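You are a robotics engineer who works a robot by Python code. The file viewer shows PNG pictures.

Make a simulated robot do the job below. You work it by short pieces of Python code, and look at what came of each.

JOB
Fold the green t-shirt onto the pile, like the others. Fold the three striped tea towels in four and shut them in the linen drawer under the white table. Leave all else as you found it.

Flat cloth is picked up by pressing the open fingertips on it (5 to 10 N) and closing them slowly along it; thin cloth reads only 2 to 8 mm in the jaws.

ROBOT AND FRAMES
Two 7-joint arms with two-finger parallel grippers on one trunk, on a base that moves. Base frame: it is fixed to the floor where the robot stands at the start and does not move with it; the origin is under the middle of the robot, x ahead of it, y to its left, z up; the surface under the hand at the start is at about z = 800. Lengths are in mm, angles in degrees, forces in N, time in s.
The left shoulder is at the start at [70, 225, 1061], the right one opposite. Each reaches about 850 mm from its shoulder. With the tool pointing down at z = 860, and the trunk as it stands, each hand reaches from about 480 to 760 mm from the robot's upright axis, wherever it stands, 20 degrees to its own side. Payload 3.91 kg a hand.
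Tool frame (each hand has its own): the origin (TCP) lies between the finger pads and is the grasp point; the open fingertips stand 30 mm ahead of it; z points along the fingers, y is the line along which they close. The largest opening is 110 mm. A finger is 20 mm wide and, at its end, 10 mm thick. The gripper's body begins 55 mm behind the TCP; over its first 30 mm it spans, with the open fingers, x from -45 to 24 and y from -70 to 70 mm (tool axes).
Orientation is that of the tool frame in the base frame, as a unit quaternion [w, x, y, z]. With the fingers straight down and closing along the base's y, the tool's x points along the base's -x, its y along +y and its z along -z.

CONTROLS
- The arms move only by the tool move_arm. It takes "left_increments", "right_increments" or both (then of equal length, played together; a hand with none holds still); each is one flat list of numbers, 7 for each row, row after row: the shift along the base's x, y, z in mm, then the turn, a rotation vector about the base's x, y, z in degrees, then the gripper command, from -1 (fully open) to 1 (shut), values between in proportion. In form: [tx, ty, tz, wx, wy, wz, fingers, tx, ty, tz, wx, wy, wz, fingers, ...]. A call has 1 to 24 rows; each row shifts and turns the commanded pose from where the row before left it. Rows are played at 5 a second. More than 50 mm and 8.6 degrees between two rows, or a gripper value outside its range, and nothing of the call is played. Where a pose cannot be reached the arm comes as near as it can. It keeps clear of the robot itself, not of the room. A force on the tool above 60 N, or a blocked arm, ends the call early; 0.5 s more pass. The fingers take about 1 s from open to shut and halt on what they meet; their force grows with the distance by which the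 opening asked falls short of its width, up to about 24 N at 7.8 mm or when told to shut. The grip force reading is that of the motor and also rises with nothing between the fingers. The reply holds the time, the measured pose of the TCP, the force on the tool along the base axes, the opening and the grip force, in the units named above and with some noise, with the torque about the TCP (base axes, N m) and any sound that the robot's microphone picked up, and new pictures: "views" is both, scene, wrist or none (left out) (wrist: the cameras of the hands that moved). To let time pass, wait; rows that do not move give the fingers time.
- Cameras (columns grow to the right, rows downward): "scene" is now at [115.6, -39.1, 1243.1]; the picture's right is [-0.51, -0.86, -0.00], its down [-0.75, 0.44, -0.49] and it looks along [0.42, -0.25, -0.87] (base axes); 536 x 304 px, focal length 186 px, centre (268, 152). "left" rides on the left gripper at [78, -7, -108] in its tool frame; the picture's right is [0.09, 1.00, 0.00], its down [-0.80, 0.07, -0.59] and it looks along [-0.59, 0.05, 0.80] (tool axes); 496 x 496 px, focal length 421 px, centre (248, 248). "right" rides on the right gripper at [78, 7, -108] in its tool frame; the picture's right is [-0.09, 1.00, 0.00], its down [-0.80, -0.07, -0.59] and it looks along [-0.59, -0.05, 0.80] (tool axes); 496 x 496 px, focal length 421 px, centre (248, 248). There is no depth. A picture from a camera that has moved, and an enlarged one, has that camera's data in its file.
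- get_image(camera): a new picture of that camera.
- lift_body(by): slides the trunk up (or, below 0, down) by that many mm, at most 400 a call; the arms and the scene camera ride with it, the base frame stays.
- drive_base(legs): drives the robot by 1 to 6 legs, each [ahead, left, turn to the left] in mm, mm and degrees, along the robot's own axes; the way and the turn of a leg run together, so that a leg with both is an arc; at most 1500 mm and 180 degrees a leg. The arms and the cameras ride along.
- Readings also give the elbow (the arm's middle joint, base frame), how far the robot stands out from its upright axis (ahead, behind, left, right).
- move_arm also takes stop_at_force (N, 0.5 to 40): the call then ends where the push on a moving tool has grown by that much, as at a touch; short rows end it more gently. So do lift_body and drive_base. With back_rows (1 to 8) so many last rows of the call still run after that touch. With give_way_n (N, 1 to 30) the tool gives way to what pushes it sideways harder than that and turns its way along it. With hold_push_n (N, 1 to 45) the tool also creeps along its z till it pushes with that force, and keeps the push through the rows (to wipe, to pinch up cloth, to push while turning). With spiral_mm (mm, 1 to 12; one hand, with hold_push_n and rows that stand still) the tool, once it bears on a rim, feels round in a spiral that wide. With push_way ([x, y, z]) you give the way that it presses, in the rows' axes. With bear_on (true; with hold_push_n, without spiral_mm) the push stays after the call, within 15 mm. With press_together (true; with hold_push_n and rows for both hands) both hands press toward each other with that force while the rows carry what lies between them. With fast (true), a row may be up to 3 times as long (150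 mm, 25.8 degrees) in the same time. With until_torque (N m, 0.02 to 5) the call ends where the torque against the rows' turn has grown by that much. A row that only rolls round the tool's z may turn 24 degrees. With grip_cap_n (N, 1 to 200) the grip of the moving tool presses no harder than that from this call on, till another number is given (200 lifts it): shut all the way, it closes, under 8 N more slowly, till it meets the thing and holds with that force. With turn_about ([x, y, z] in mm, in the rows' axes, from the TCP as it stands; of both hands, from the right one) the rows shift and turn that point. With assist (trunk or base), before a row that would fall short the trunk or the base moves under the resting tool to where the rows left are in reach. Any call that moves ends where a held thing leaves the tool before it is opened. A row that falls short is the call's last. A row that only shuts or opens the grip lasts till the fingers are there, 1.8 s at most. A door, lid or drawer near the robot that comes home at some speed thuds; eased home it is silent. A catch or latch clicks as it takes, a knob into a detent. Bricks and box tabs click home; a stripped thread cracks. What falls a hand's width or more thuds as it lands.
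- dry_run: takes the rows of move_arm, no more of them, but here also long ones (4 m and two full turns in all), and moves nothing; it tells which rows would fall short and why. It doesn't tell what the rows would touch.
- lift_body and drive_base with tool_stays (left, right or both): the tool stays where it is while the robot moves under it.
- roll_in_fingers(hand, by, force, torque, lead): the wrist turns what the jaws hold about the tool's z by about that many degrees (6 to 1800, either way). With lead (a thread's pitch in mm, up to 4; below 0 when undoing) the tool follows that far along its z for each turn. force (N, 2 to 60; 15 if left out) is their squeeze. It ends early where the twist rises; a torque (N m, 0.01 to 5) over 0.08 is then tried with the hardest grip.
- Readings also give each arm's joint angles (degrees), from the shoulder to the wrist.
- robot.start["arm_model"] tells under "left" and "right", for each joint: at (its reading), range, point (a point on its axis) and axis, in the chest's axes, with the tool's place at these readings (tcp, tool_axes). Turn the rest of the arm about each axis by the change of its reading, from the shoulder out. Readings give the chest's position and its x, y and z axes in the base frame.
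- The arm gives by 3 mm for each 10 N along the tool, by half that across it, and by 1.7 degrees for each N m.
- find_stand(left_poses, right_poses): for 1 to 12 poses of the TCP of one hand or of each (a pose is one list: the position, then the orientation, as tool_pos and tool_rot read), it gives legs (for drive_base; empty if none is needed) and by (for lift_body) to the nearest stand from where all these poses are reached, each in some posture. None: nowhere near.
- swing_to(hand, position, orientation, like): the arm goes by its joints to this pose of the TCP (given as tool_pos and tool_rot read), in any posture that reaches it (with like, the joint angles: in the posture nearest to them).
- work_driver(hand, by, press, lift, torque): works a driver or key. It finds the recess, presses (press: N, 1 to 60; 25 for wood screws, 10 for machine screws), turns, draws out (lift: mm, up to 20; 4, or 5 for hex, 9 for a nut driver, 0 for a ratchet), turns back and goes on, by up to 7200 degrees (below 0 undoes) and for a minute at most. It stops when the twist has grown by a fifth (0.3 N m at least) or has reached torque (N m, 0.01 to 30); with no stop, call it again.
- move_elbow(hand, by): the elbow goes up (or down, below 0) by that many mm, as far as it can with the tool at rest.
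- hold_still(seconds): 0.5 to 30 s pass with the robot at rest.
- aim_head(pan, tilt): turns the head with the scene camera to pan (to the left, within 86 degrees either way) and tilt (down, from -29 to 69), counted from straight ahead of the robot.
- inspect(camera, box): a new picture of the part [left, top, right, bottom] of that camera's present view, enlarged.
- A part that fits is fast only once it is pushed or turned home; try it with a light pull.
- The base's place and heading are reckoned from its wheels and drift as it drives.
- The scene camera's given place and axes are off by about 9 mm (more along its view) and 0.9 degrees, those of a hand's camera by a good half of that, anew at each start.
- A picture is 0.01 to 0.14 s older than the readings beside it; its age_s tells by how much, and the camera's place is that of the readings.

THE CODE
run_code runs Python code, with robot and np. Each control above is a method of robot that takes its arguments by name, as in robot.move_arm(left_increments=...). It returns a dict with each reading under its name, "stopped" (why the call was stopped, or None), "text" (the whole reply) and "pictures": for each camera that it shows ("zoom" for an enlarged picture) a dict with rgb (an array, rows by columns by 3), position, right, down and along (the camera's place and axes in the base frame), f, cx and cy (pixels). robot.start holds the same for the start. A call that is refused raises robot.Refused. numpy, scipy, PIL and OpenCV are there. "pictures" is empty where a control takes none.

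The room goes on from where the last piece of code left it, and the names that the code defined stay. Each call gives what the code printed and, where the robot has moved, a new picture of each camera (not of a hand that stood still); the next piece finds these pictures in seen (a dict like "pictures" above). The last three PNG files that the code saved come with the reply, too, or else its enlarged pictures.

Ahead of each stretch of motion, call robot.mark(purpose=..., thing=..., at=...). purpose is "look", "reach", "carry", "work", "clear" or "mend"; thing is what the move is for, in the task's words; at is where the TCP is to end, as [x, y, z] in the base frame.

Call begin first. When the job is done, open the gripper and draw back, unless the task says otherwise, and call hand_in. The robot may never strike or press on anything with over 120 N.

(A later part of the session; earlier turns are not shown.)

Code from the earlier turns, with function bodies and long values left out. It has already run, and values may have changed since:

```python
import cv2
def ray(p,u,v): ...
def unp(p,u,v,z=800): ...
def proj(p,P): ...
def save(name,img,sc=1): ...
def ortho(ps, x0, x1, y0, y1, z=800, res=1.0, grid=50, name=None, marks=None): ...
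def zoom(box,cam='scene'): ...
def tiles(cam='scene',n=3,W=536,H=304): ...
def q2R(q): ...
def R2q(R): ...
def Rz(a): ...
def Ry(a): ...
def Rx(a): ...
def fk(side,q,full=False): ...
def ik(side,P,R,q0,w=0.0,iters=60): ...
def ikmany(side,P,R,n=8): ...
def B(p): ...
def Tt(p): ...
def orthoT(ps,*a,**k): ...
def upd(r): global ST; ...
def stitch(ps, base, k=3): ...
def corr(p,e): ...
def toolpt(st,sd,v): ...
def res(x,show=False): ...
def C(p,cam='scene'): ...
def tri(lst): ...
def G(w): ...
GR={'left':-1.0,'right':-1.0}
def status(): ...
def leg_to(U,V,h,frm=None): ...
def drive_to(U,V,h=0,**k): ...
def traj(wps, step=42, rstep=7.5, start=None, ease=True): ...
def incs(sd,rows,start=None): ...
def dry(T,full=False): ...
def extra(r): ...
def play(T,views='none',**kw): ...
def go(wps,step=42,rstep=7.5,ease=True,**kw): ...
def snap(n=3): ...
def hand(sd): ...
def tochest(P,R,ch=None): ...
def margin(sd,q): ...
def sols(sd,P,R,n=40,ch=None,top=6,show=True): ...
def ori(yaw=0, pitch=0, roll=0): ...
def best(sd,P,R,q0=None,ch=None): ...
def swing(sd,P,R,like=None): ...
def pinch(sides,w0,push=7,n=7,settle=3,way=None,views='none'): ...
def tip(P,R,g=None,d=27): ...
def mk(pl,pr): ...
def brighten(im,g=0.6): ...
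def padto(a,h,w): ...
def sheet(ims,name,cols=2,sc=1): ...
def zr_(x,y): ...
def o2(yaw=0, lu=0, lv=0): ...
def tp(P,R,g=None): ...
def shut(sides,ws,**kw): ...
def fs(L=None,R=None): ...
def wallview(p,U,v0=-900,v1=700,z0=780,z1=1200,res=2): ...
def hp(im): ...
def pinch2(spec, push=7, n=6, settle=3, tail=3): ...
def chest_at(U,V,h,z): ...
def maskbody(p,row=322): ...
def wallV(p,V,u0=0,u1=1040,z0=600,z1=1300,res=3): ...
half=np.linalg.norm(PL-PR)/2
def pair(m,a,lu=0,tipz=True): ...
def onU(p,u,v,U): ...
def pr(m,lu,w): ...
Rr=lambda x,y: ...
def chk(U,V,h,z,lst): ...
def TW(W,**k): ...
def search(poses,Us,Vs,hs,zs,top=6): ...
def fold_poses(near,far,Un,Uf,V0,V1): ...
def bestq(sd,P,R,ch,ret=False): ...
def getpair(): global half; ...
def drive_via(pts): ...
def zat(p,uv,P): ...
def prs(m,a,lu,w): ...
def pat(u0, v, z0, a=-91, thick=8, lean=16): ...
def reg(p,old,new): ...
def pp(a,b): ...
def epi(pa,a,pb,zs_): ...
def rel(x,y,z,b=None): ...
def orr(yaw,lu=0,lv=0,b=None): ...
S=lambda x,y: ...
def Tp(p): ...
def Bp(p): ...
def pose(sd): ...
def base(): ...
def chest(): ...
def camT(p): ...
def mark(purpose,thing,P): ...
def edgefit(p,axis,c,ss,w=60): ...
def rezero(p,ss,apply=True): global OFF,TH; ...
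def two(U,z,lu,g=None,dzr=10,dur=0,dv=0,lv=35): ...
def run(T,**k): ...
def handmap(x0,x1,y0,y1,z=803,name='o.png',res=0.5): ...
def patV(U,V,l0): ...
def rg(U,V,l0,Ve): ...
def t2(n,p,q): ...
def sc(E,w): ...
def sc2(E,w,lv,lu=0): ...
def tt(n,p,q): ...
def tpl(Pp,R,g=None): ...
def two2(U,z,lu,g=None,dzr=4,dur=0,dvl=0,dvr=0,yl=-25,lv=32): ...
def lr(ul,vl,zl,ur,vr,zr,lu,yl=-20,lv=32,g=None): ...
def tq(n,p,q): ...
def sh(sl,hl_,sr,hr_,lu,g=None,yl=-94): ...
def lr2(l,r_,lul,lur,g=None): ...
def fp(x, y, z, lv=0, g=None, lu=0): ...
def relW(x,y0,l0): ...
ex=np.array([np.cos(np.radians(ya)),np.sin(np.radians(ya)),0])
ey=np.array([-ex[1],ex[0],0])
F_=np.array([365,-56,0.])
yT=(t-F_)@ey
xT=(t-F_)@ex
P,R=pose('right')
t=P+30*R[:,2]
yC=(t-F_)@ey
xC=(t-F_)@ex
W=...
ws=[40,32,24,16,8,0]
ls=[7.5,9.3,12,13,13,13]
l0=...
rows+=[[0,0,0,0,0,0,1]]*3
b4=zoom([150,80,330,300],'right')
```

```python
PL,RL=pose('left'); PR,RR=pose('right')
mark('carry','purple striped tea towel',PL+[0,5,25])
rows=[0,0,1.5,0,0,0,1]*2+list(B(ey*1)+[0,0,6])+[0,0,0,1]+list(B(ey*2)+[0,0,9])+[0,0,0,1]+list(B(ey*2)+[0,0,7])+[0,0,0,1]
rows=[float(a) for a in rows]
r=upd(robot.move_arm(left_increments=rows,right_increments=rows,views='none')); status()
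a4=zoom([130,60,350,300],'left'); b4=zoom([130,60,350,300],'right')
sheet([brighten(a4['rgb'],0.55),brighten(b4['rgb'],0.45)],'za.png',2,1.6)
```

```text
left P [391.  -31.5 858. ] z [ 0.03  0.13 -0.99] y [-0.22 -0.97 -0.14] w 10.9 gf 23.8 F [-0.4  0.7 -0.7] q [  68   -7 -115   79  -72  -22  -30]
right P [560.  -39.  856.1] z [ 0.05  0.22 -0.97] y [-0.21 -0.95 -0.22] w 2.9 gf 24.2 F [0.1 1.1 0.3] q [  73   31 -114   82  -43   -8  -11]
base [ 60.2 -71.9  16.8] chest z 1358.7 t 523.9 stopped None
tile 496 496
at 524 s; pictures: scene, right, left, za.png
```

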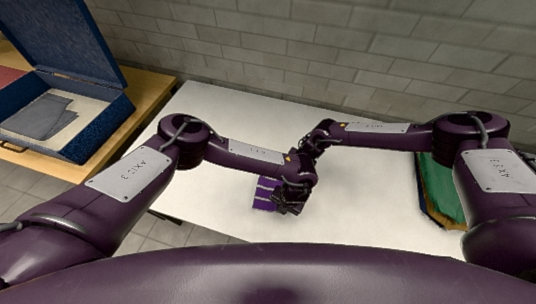

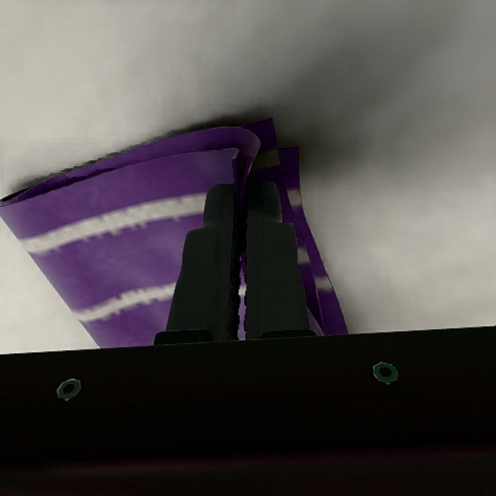

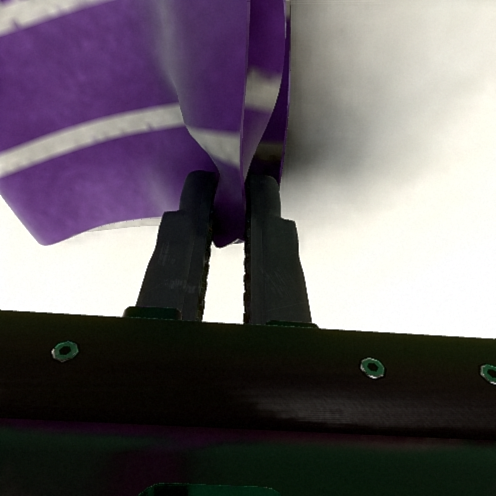

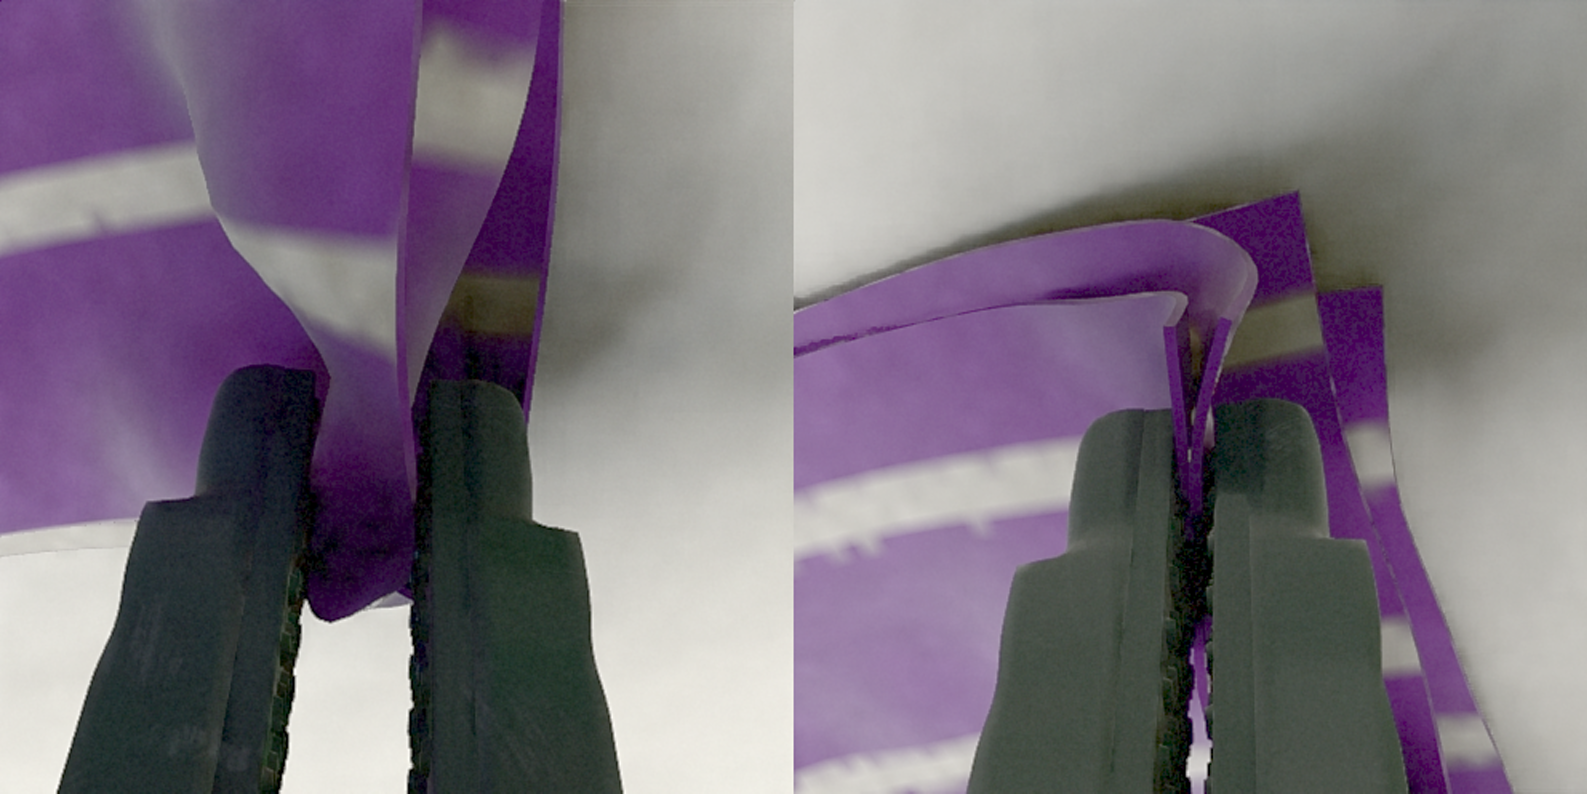

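```python
c4=zoom([245,180,315,222],'scene'); a4=zoom([190,150,300,270],'left')
save('zb.png',cv2.resize(brighten(c4['rgb'],0.5),None,fx=2.4,fy=2.4)); save('za.png',cv2.resize(brighten(a4['rgb'],0.4),None,fx=1.6,fy=1.6))
hl,hr=handmap(340,630,-110,160,z=801,res=0.45)
```

```text
at 524 s; pictures: zb.png, za.png, o.png
```

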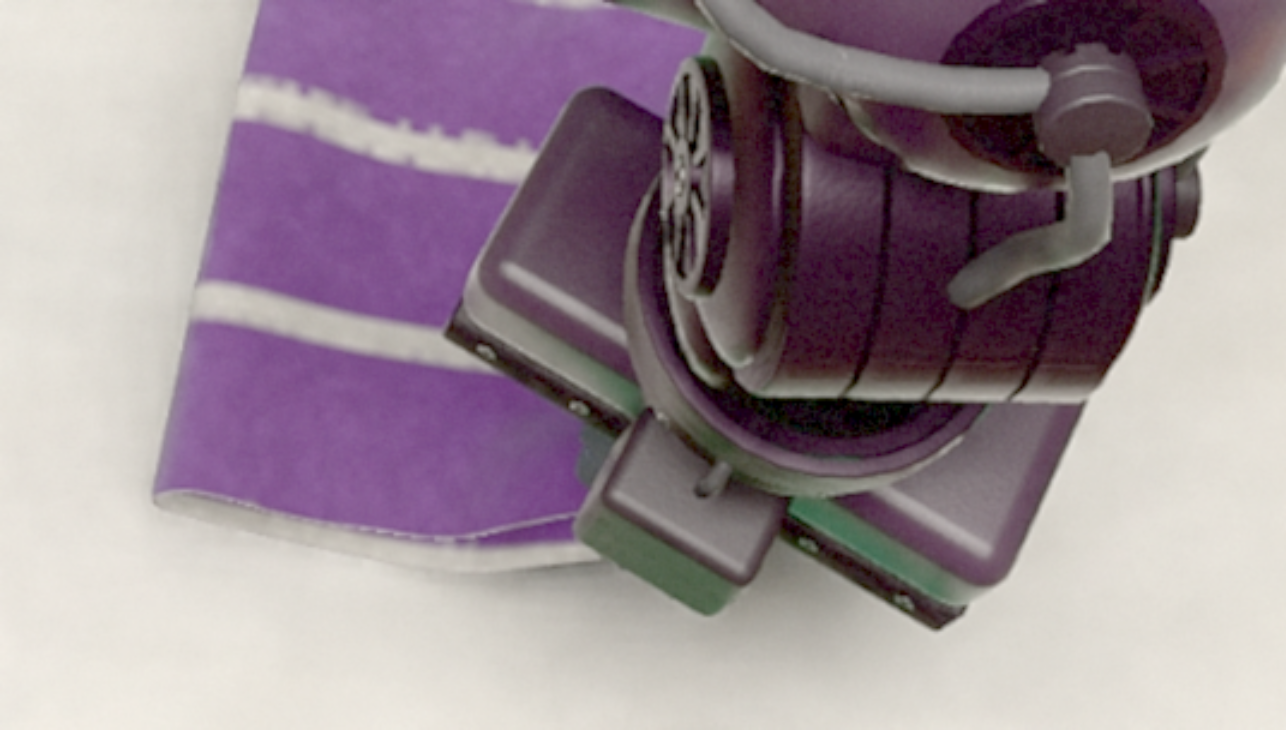

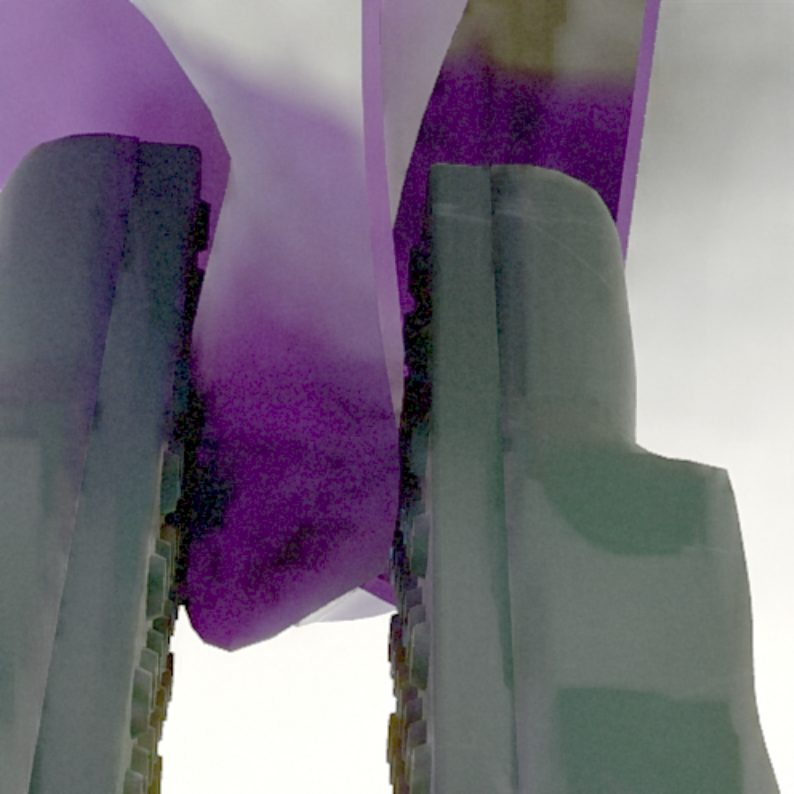

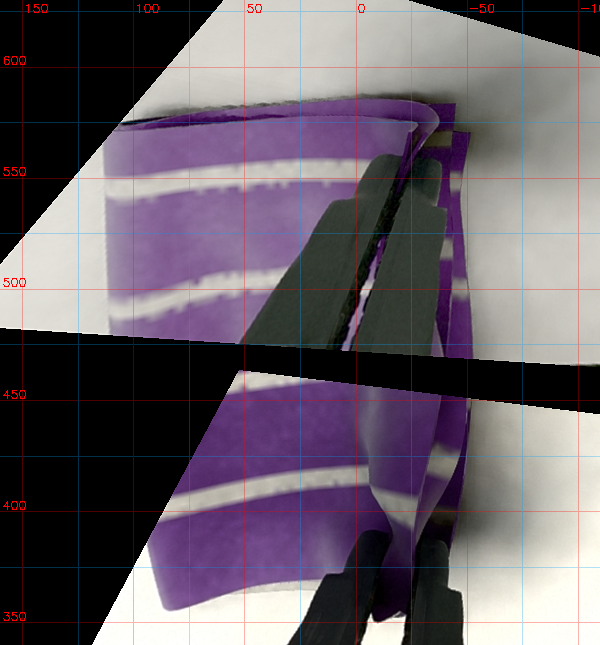

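```python
ya=0.0; ex=np.array([1,0,0.]); ey=np.array([0,1,0.]); F_=np.array([0,0,0.])
W=[fp(560,-30,814,9,1.0),fp(559,-30,811,7,G(14)),fp(558,-30.5,813,4.2,G(46)),fp(557,-31.5,812,4.2,G(48)),fp(557,-31.5,805,4.2,G(48))]
W[0]=(W[0][0],o2(-7,1,9),1.0); W[1]=(W[1][0],o2(-4,0,7),G(14))
mark('mend','purple striped tea towel',W[-1][0])
run(traj({'right':W},step=5,rstep=3)); status()
b4=zoom([120,80,360,320],'right'); save('za.png',cv2.resize(brighten(b4['rgb'],0.45),None,fx=1.6,fy=1.6))
```

```text
dry 9 rows: every row is in reach
>> right joints allow a turn about the tool's z of: [300.0, -170.0]
left P [391.  -31.9 857.8] z [ 0.03  0.13 -0.99] y [-0.22 -0.97 -0.14] w 10.9 gf 24.0 F [-0.3  0.7 -0.6] q [  68   -7 -115   79  -72  -22  -30]
right P [556.7 -33.6 833.9] z [-0.01  0.08 -1.  ] y [-0.   -1.   -0.08] w 47.7 gf 0.1 F [0.6 1.3 0.4] q [  74   20 -118   72  -50   -3  -20]
base [ 60.2 -71.9  16.8] chest z 1358.7 t 525.9 stopped None
at 526 s; pictures: scene, right, za.png
```

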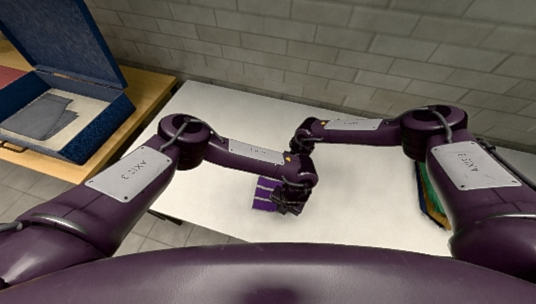

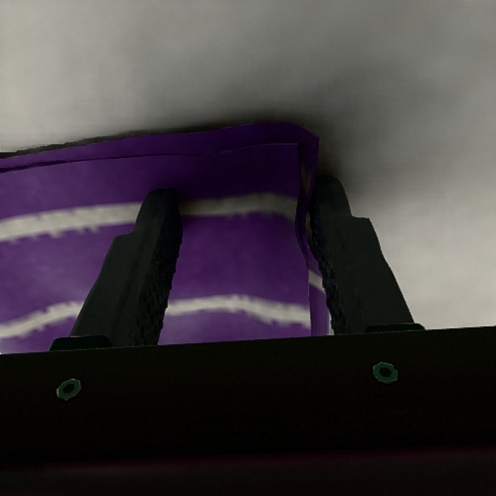

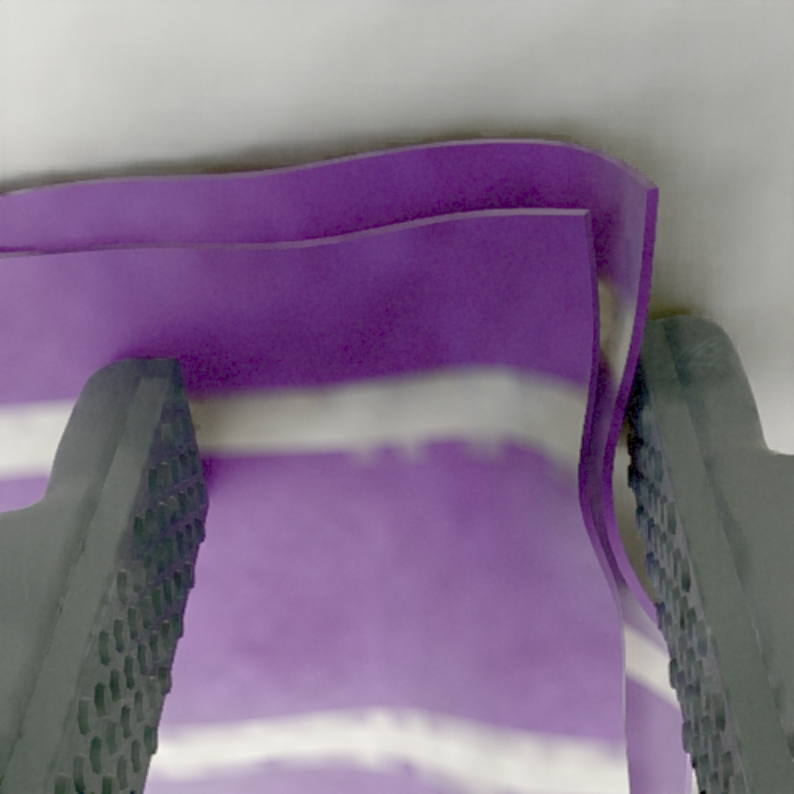

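```python
r=upd(robot.move_arm(right_increments=[float(a) for a in list(B(ey*0.13))+list(B(ex)*-0.15)+[G(48)]]*4,views='none',hold_push_n=8)); status()
P,R=pose('right'); t=P+30*R[:,2]; print('tips',t,'inner',(t-24*R[:,1]),'outer',(t+24*R[:,1]), 'moment',r['right_moment'], Tt(np.array(r['right_moment']))-Tt(np.zeros(3)))
b4=zoom([120,80,360,320],'right'); save('za.png',cv2.resize(brighten(b4['rgb'],0.45),None,fx=1.6,fy=1.6))
```

```text
left P [390.6 -31.9 857.8] z [ 0.03  0.13 -0.99] y [-0.22 -0.97 -0.14] w 10.9 gf 23.9 F [ 0.3  0.6 -1.4] q [  68   -7 -115   79  -71  -22  -30]
right P [556.9 -33.  832.2] z [-0.    0.07 -1.  ] y [-0.01 -1.   -0.07] w 47.4 gf 0.1 F [-0.4 -0.4 10.2] q [  73   20 -118   71  -50   -3  -20]
base [ 60.2 -71.9  16.8] chest z 1358.8 t 527.0 stopped None
tips [556.8 -30.9 802.3] inner [556.9  -6.9 804. ] outer [556.7 -54.8 800.6] moment [-0.09, 0.13, -0.22] [-0.1  0.1 -0.2]
at 527 s; pictures: scene, za.png
```

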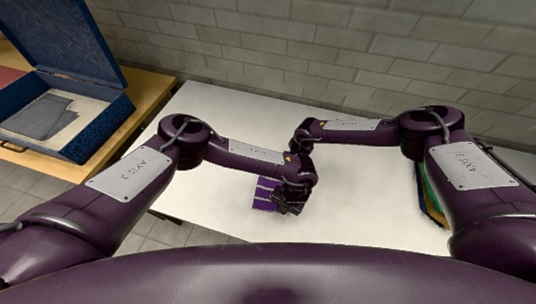

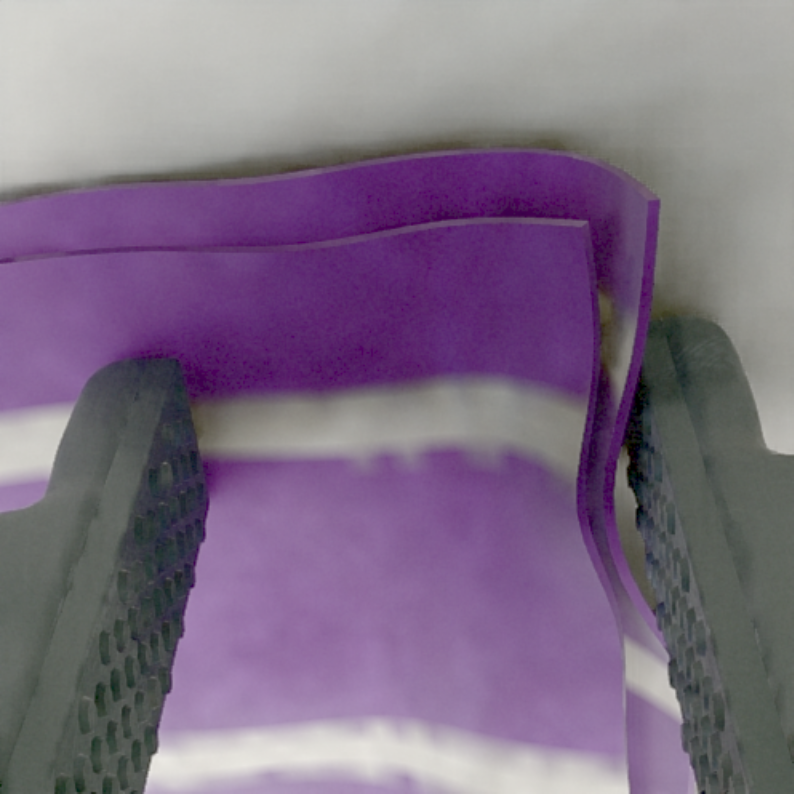

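```python
ws=[43,38,32,26,20,14,7,0]; ls=[4.0,4.3,5.0,6.0,7.2,8,8,8]; l0=4.0; w0=48
rows=[[0,0,0,0,0,0,G(48)]]
for w,l in zip(ws,ls):
    dy=(w0-w)*0.36-30*(np.sin(np.radians(l))-np.sin(np.radians(l0))); rows.append(list(B(ey*dy))+list(B(ex)*(l-l0))+[G(w)]); l0=l; w0=w
rows+=[[0,0,0,0,0,0,1]]*3
r=upd(robot.move_arm(right_increments=[float(a) for q in rows for a in q],views='none',hold_push_n=9)); GR['right']=1.0; status()
b4=zoom([150,80,330,300],'right'); save('za.png',cv2.resize(brighten(b4['rgb'],0.45),None,fx=1.6,fy=1.6))
```

```text
left P [390.8 -31.9 857.9] z [ 0.03  0.13 -0.99] y [-0.22 -0.97 -0.14] w 10.9 gf 24.8 F [ 1.6  0.6 -1.2] q [  68   -7 -115   79  -71  -22  -30]
right P [557.3 -17.9 834. ] z [-0.    0.14 -0.99] y [ 0.   -0.99 -0.14] w 6.7 gf 19.2 F [-1.7 -1.4  8.7] q [  73   21 -116   71  -47   -3  -21]
base [ 60.2 -71.9  16.8] chest z 1358.7 t 529.6 stopped None
at 530 s; pictures: scene, right, za.png
```

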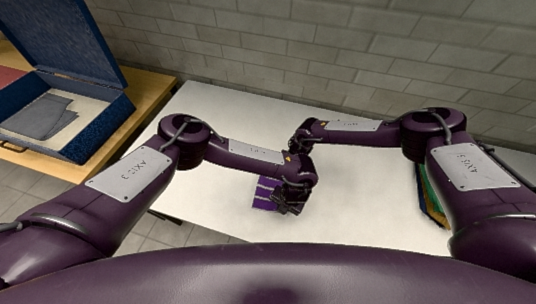

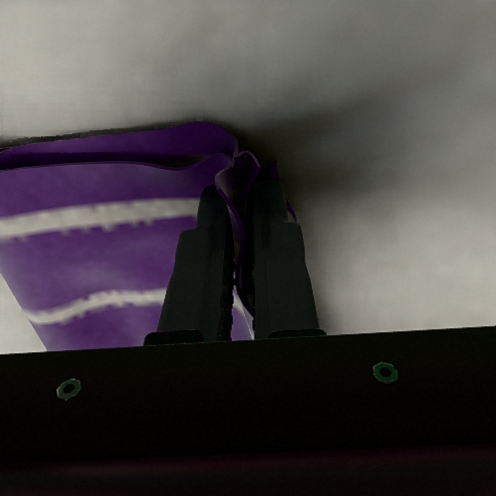

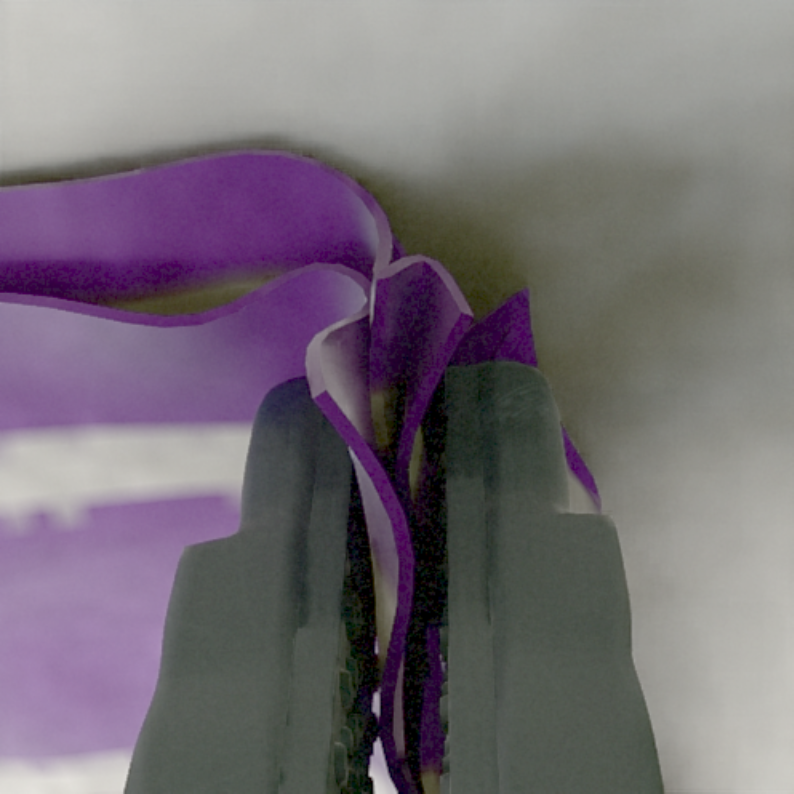

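```python
PL,RL=pose('left'); PR,RR=pose('right'); tl=PL+30*RL[:,2]; tr=PR+30*RR[:,2]; print(tl,tr)
rows=[0,0,1.5,0,0,0,1]*2+[0,0,0,0,0,0,1]
mark('carry','purple striped tea towel',PR+[0,5,45])
r=upd(robot.move_arm(right_increments=rows,views='none'))
WL=[tp(tl+[0,2,6],o2(-6,1,5)),tp(tl+[0,12,22],o2(2,0,3))]; WR=[tp(tr+[0,3,22],o2(2,0,6)),tp(tr+[0,9,46],o2(4,0,3))]
run(traj({'left':WL,'right':WR},step=14)); status()
a4=zoom([130,30,370,290],'left'); b4=zoom([130,60,370,320],'right')
sheet([brighten(a4['rgb'],0.55),brighten(b4['rgb'],0.45)],'za.png',2,1.6)
```

```text
[391.8 -27.9 828.2] [557.2 -13.7 804.3]
dry 5 rows: every row is in reach
>> left joints allow a turn about the tool's z of: [170.0, -200.0] | right joints allow a turn about the tool's z of: [320.0, -170.0]
left P [392.  -17.4 880.5] z [-0.    0.05 -1.  ] y [ 0.03 -1.   -0.05] w 11.2 gf 24.0 F [-0.2  0.3 -1.3] q [  69    1 -109   86  -72  -21  -19]
right P [557.2  -6.9 878.5] z [ 0.01  0.05 -1.  ] y [ 0.06 -1.   -0.05] w 4.8 gf 14.5 F [-0.9  0.6 -0.8] q [  78   18 -115   75  -56   -3  -19]
base [ 60.2 -71.9  16.8] chest z 1358.7 t 531.9 stopped None
tile 496 496
at 532 s; pictures: scene, right, left, za.png
```

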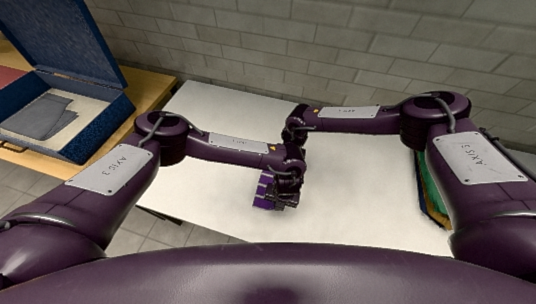

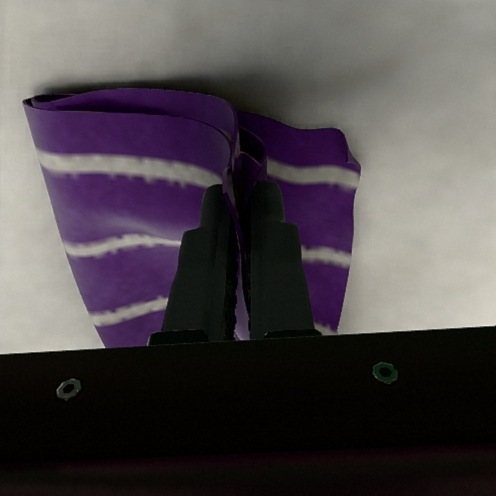

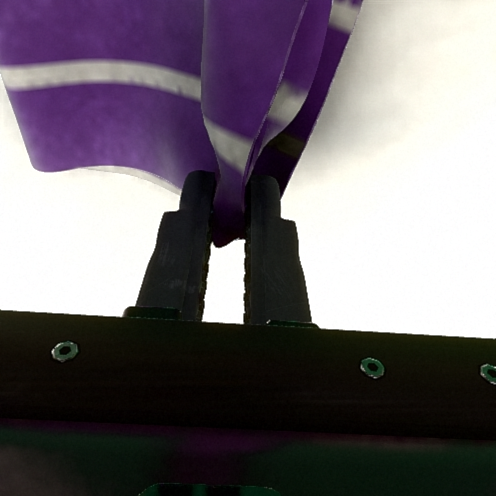

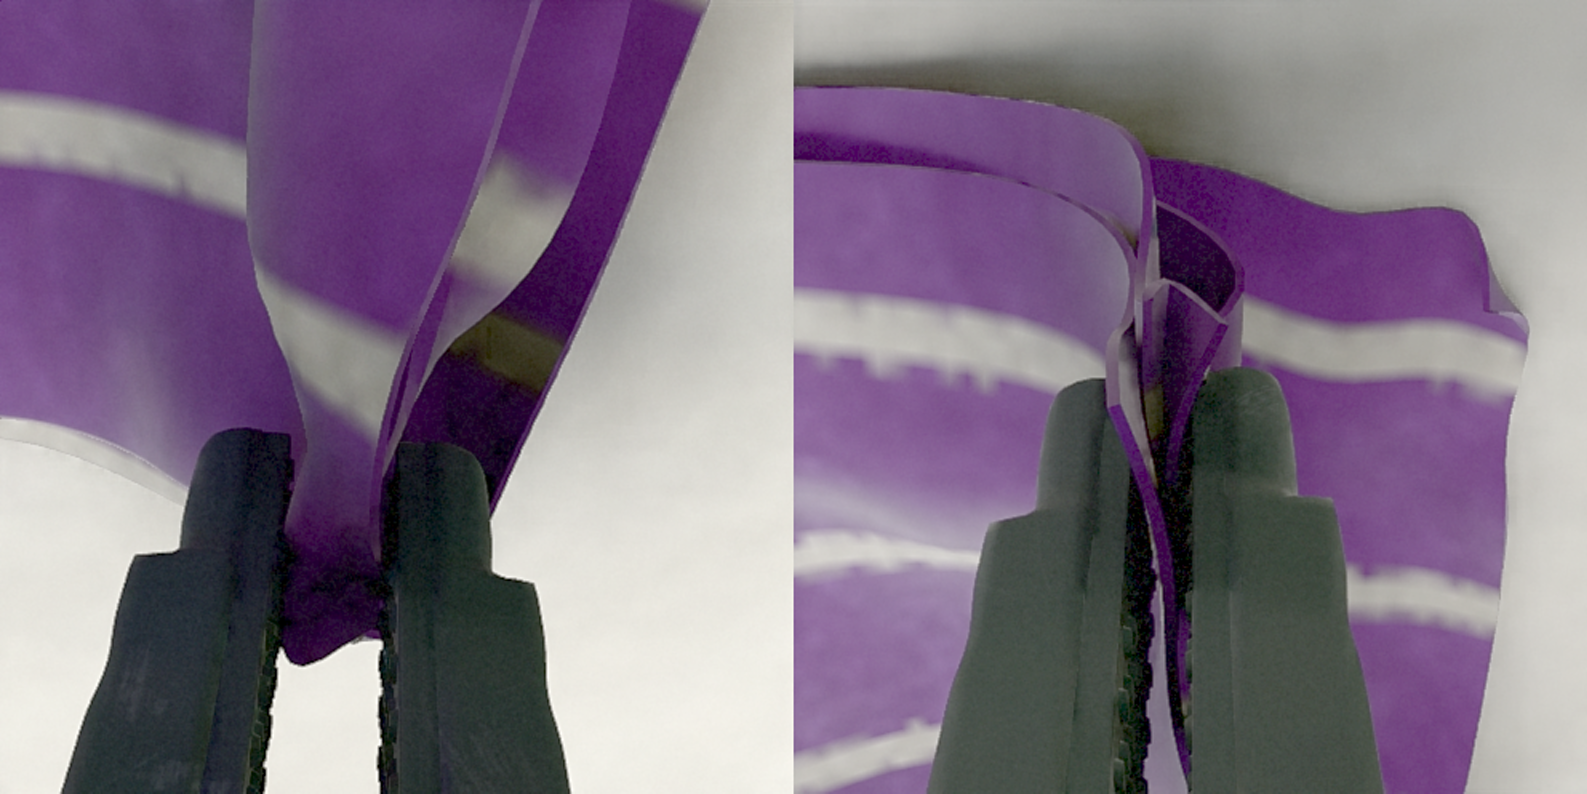

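```python
hl,hr=handmap(340,630,-110,160,z=801,res=0.45)
b4=zoom([290,100,390,200],'right'); save('za.png',cv2.resize(brighten(b4['rgb'],0.45),None,fx=1.6,fy=1.6))
for p in [(345,130),(360,165),(354,200),(352,255),(340,320)]: print(p,unp(hr,*p,801))
```

```text
(345, 130) [569.3 -47.6 801. ]
(360, 165) [552.7 -56.2 801. ]
(354, 200) [534.4 -55.7 801. ]
(352, 255) [501.1 -58.7 801. ]
(340, 320) [452.5 -57.4 801. ]
at 532 s; pictures: o.png, za.png
```

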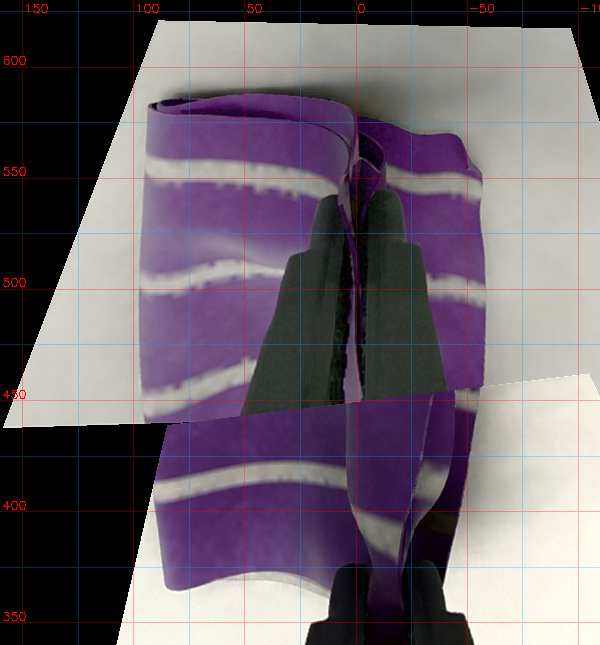

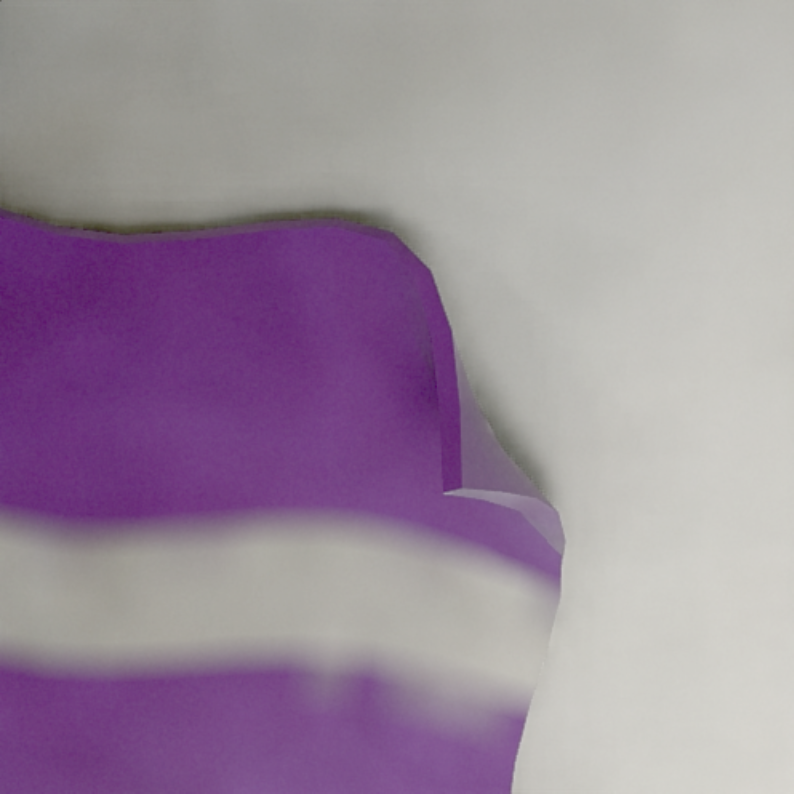

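```python
W=[fp(553,-14,828,4,1.0),fp(552,-19,815,6,1.0),fp(552,-22,815,6,G(12)),fp(553,-33,820,5.2,G(34)),fp(556,-41,820,5.2,G(44)),fp(561,-41,816,5.2,G(44)),fp(561,-40.5,806,5.2,G(44))]
mark('mend','purple striped tea towel',W[-1][0])
run(traj({'right':W},step=8,rstep=3)); status()
b4=zoom([120,80,360,320],'right'); save('za.png',cv2.resize(brighten(b4['rgb'],0.45),None,fx=1.6,fy=1.6))
```

```text
dry 11 rows: every row is in reach
>> right joints allow a turn about the tool's z of: [340.0, -170.0]
left P [392.1 -17.6 880.3] z [-0.    0.05 -1.  ] y [ 0.03 -1.   -0.05] w 11.2 gf 24.2 F [-0.3 -0.3 -1.3] q [  69    1 -109   86  -72  -21  -19]
right P [560.8 -43.  835.7] z [-0.    0.09 -1.  ] y [-0.   -1.   -0.09] w 44.5 gf 0.0 F [-0.2  2.2  0.7] q [  73   23 -116   73  -50   -4  -21]
base [ 60.2 -71.9  16.8] chest z 1358.7 t 534.4 stopped None
at 535 s; pictures: scene, right, za.png
```

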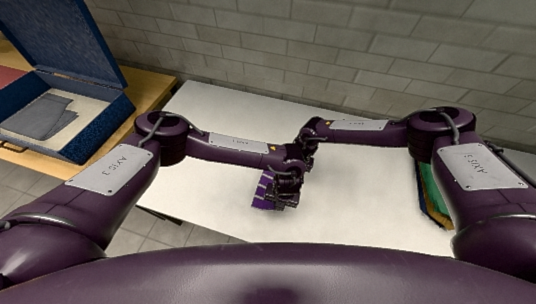

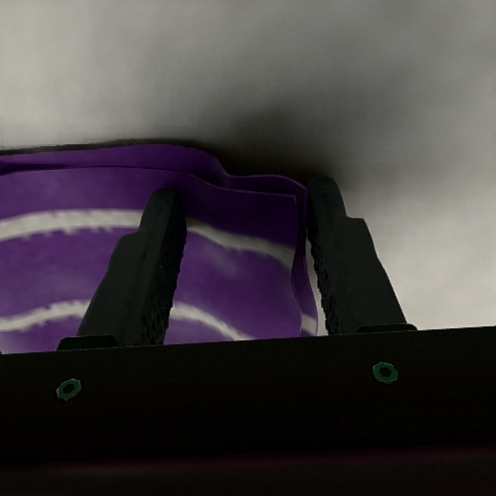

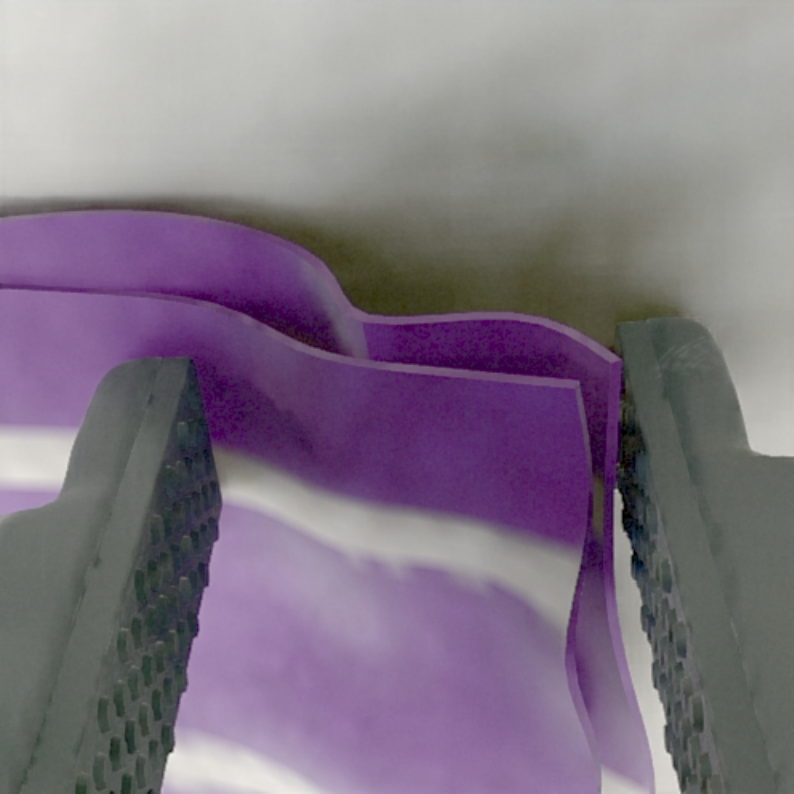

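```python
ws=[39,34,29,24,19,13,7,0]; ls=[5.6,6.4,7.5,9,11,13,13,13]; l0=5.2; w0=44
rows=[[0,0,0,0,0,0,G(44)]]*5
for w,l in zip(ws,ls):
    dy=(w0-w)*0.42-30*(np.sin(np.radians(l))-np.sin(np.radians(l0))); rows.append(list(B(ey*dy))+list(B(ex)*(l-l0))+[G(w)]); l0=l; w0=w
rows+=[[0,0,0,0,0,0,1]]*3
r=upd(robot.move_arm(right_increments=[float(a) for q in rows for a in q],views='none',hold_push_n=10)); GR['right']=1.0; status()
b4=zoom([150,80,330,300],'right'); save('za.png',cv2.resize(brighten(b4['rgb'],0.45),None,fx=1.6,fy=1.6))
```

```text
left P [391.7 -17.8 880.7] z [-0.    0.05 -1.  ] y [ 0.03 -1.   -0.05] w 11.2 gf 23.8 F [-0.1 -0.  -1.2] q [  69    1 -109   86  -72  -21  -19]
right P [561.8 -28.4 832.8] z [ 0.    0.22 -0.98] y [-0.   -0.98 -0.22] w 12.5 gf 22.2 F [-0.8 -4.8 10.3] q [  71   26 -115   74  -42   -3  -25]
base [ 60.1 -71.8  16.9] chest z 1358.8 t 537.9 stopped None
at 538 s; pictures: scene, right, za.png
```

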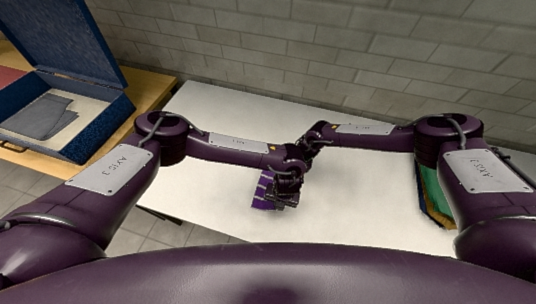

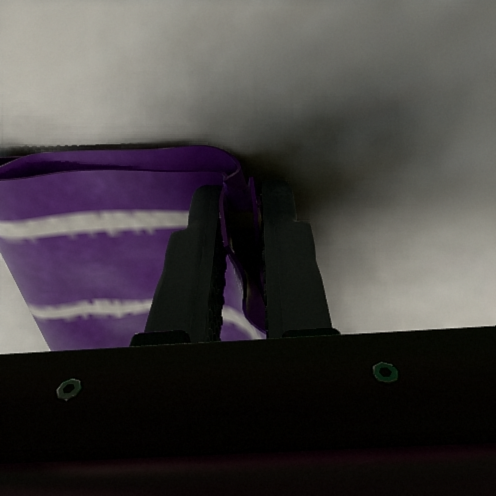

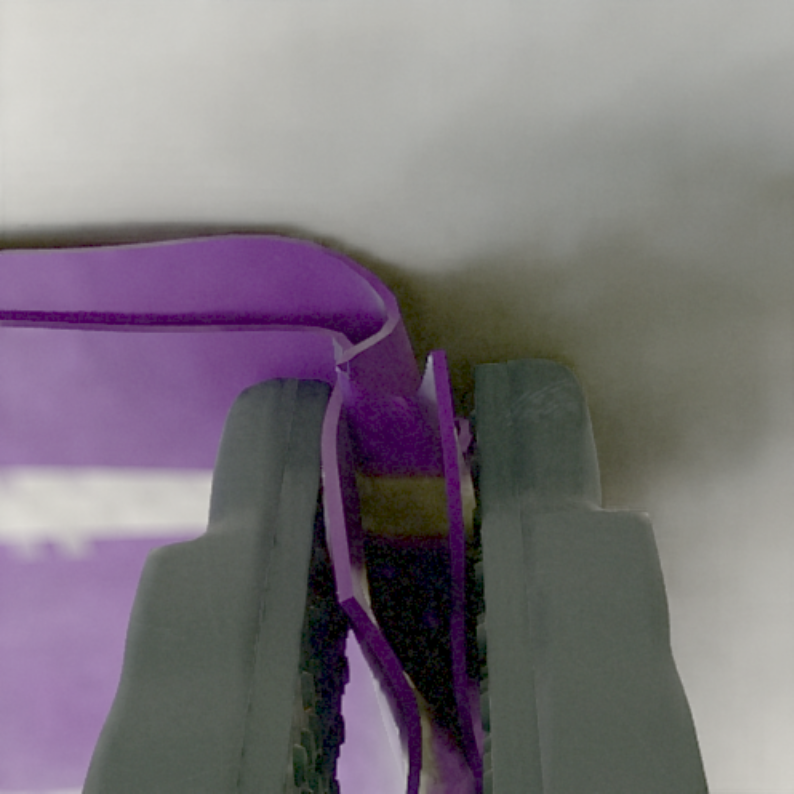

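```python
PL,RL=pose('left'); PR,RR=pose('right'); tl=PL+30*RL[:,2]; tr=PR+30*RR[:,2]; print(tl,tr)
rows=[0,0,1.8,0,0,0,1]*2+[0,0,0,0,0,0,1]
mark('carry','purple striped tea towel',PR+[0,25,80])
r=upd(robot.move_arm(right_increments=rows,views='none'))
WL=[tp(tl+[0,3,6],o2(1,0,3)),tp(tl+[0,18,28],o2(0,0,1))]; WR=[tp(tr+[-1,6,35],o2(0,0,8)),tp(tr+[-2,24,76],o2(0,0,1))]
run(traj({'left':WL,'right':WR},step=18)); status()
a4=zoom([130,30,370,290],'left'); b4=zoom([130,60,370,320],'right')
sheet([brighten(a4['rgb'],0.55),brighten(b4['rgb'],0.45)],'za.png',2,1.6)
```

```text
[391.6 -16.1 850.7] [561.8 -21.8 803.5]
dry 6 rows: every row is in reach
>> left joints allow a turn about the tool's z of: [180.0, -200.0] | right joints allow a turn about the tool's z of: [200.0, -180.0]
left P [392.4   1.7 908.9] z [ 0.    0.02 -1.  ] y [ 0.   -1.   -0.02] w 11.2 gf 23.9 F [ 1.1 -0.  -0.5] q [  72    7 -107   94  -73  -20  -20]
right P [558.5   2.  907.8] z [ 0.    0.01 -1.  ] y [-0.   -1.   -0.01] w 5.1 gf 4.1 F [-0.4 -0.1 -0.1] q [  80   17 -112   75  -63   -3  -14]
base [ 60.2 -71.9  16.8] chest z 1358.7 t 540.9 stopped None
tile 496 496
at 541 s; pictures: scene, right, left, za.png
```

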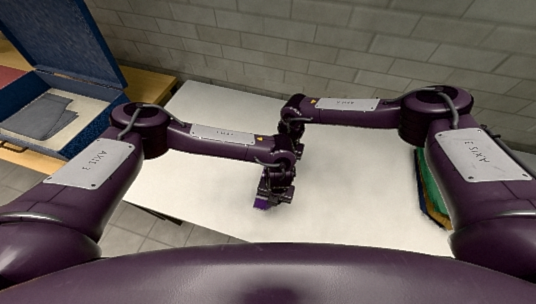

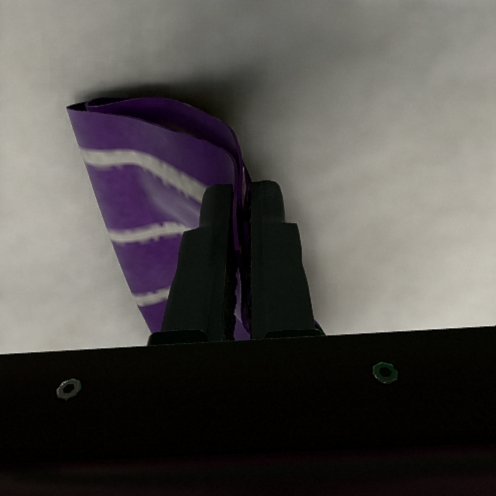

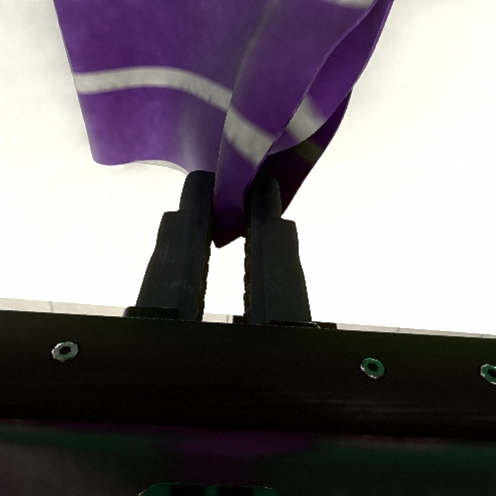

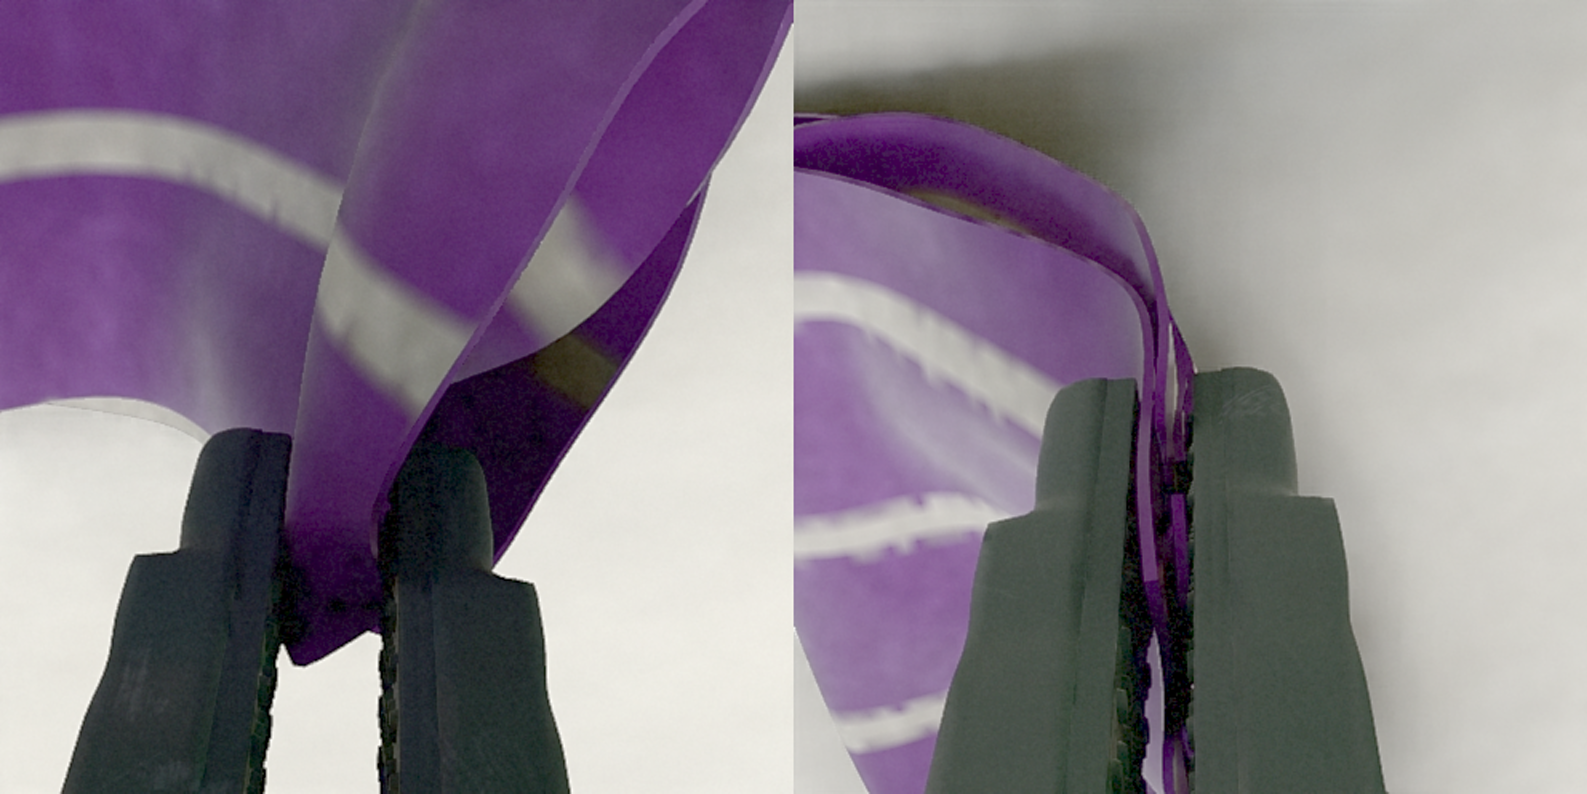

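```python
m0,a0=getpair(); b=base(); hd=np.radians(b[2]); print(m0,a0,half)
half+=3
m1=np.array([b[0]+440*np.cos(hd),b[1]+440*np.sin(hd),975]); a1=b[2]-90
W=[pair(m0+[0,22,45],a0-3),pair((m0+m1)/2*[1,1,0]+[0,20,962],(a0+a1)/2),pair(m1,a1)]
mark('carry','purple striped tea towel',W[-1][0][0])
run(TW(W,step=28,rstep=7)); status()
a=zoom([150,30,340,260],'right'); b_=zoom([150,60,350,260],'left'); c=zoom([220,125,320,215],'scene')
sheet([brighten(a['rgb'],0.55),brighten(b_['rgb'],0.7),brighten(c['rgb'],0.6)],'za.png',3,1)
```

```text
[475.5   2.3 878.4] 0.082615616474 83.08168731429568
dry 13 rows: every row is in reach
>> left joints allow a turn about the tool's z of: [80.0, -280.0] | right joints allow a turn about the tool's z of: [100.0, -260.0]
left P [ 457.   138.4 1005. ] z [-0. -0. -1.] y [-0.96 -0.29  0.  ] w 10.6 gf 22.9 F [-0.6  1.  -0.2] q [  98   24 -116  102  -66    2 -104]
right P [ 506.8  -27.3 1005.4] z [ 0.  0. -1.] y [-0.96 -0.29 -0.  ] w 5.1 gf 3.7 F [ 0.7  0.1 -1.5] q [  92   27 -109  101  -72   -2   73]
base [ 60.2 -71.9  16.8] chest z 1359.3 t 543.8 stopped None
tile 536 496
at 545 s; pictures: scene, right, left, za.png
```

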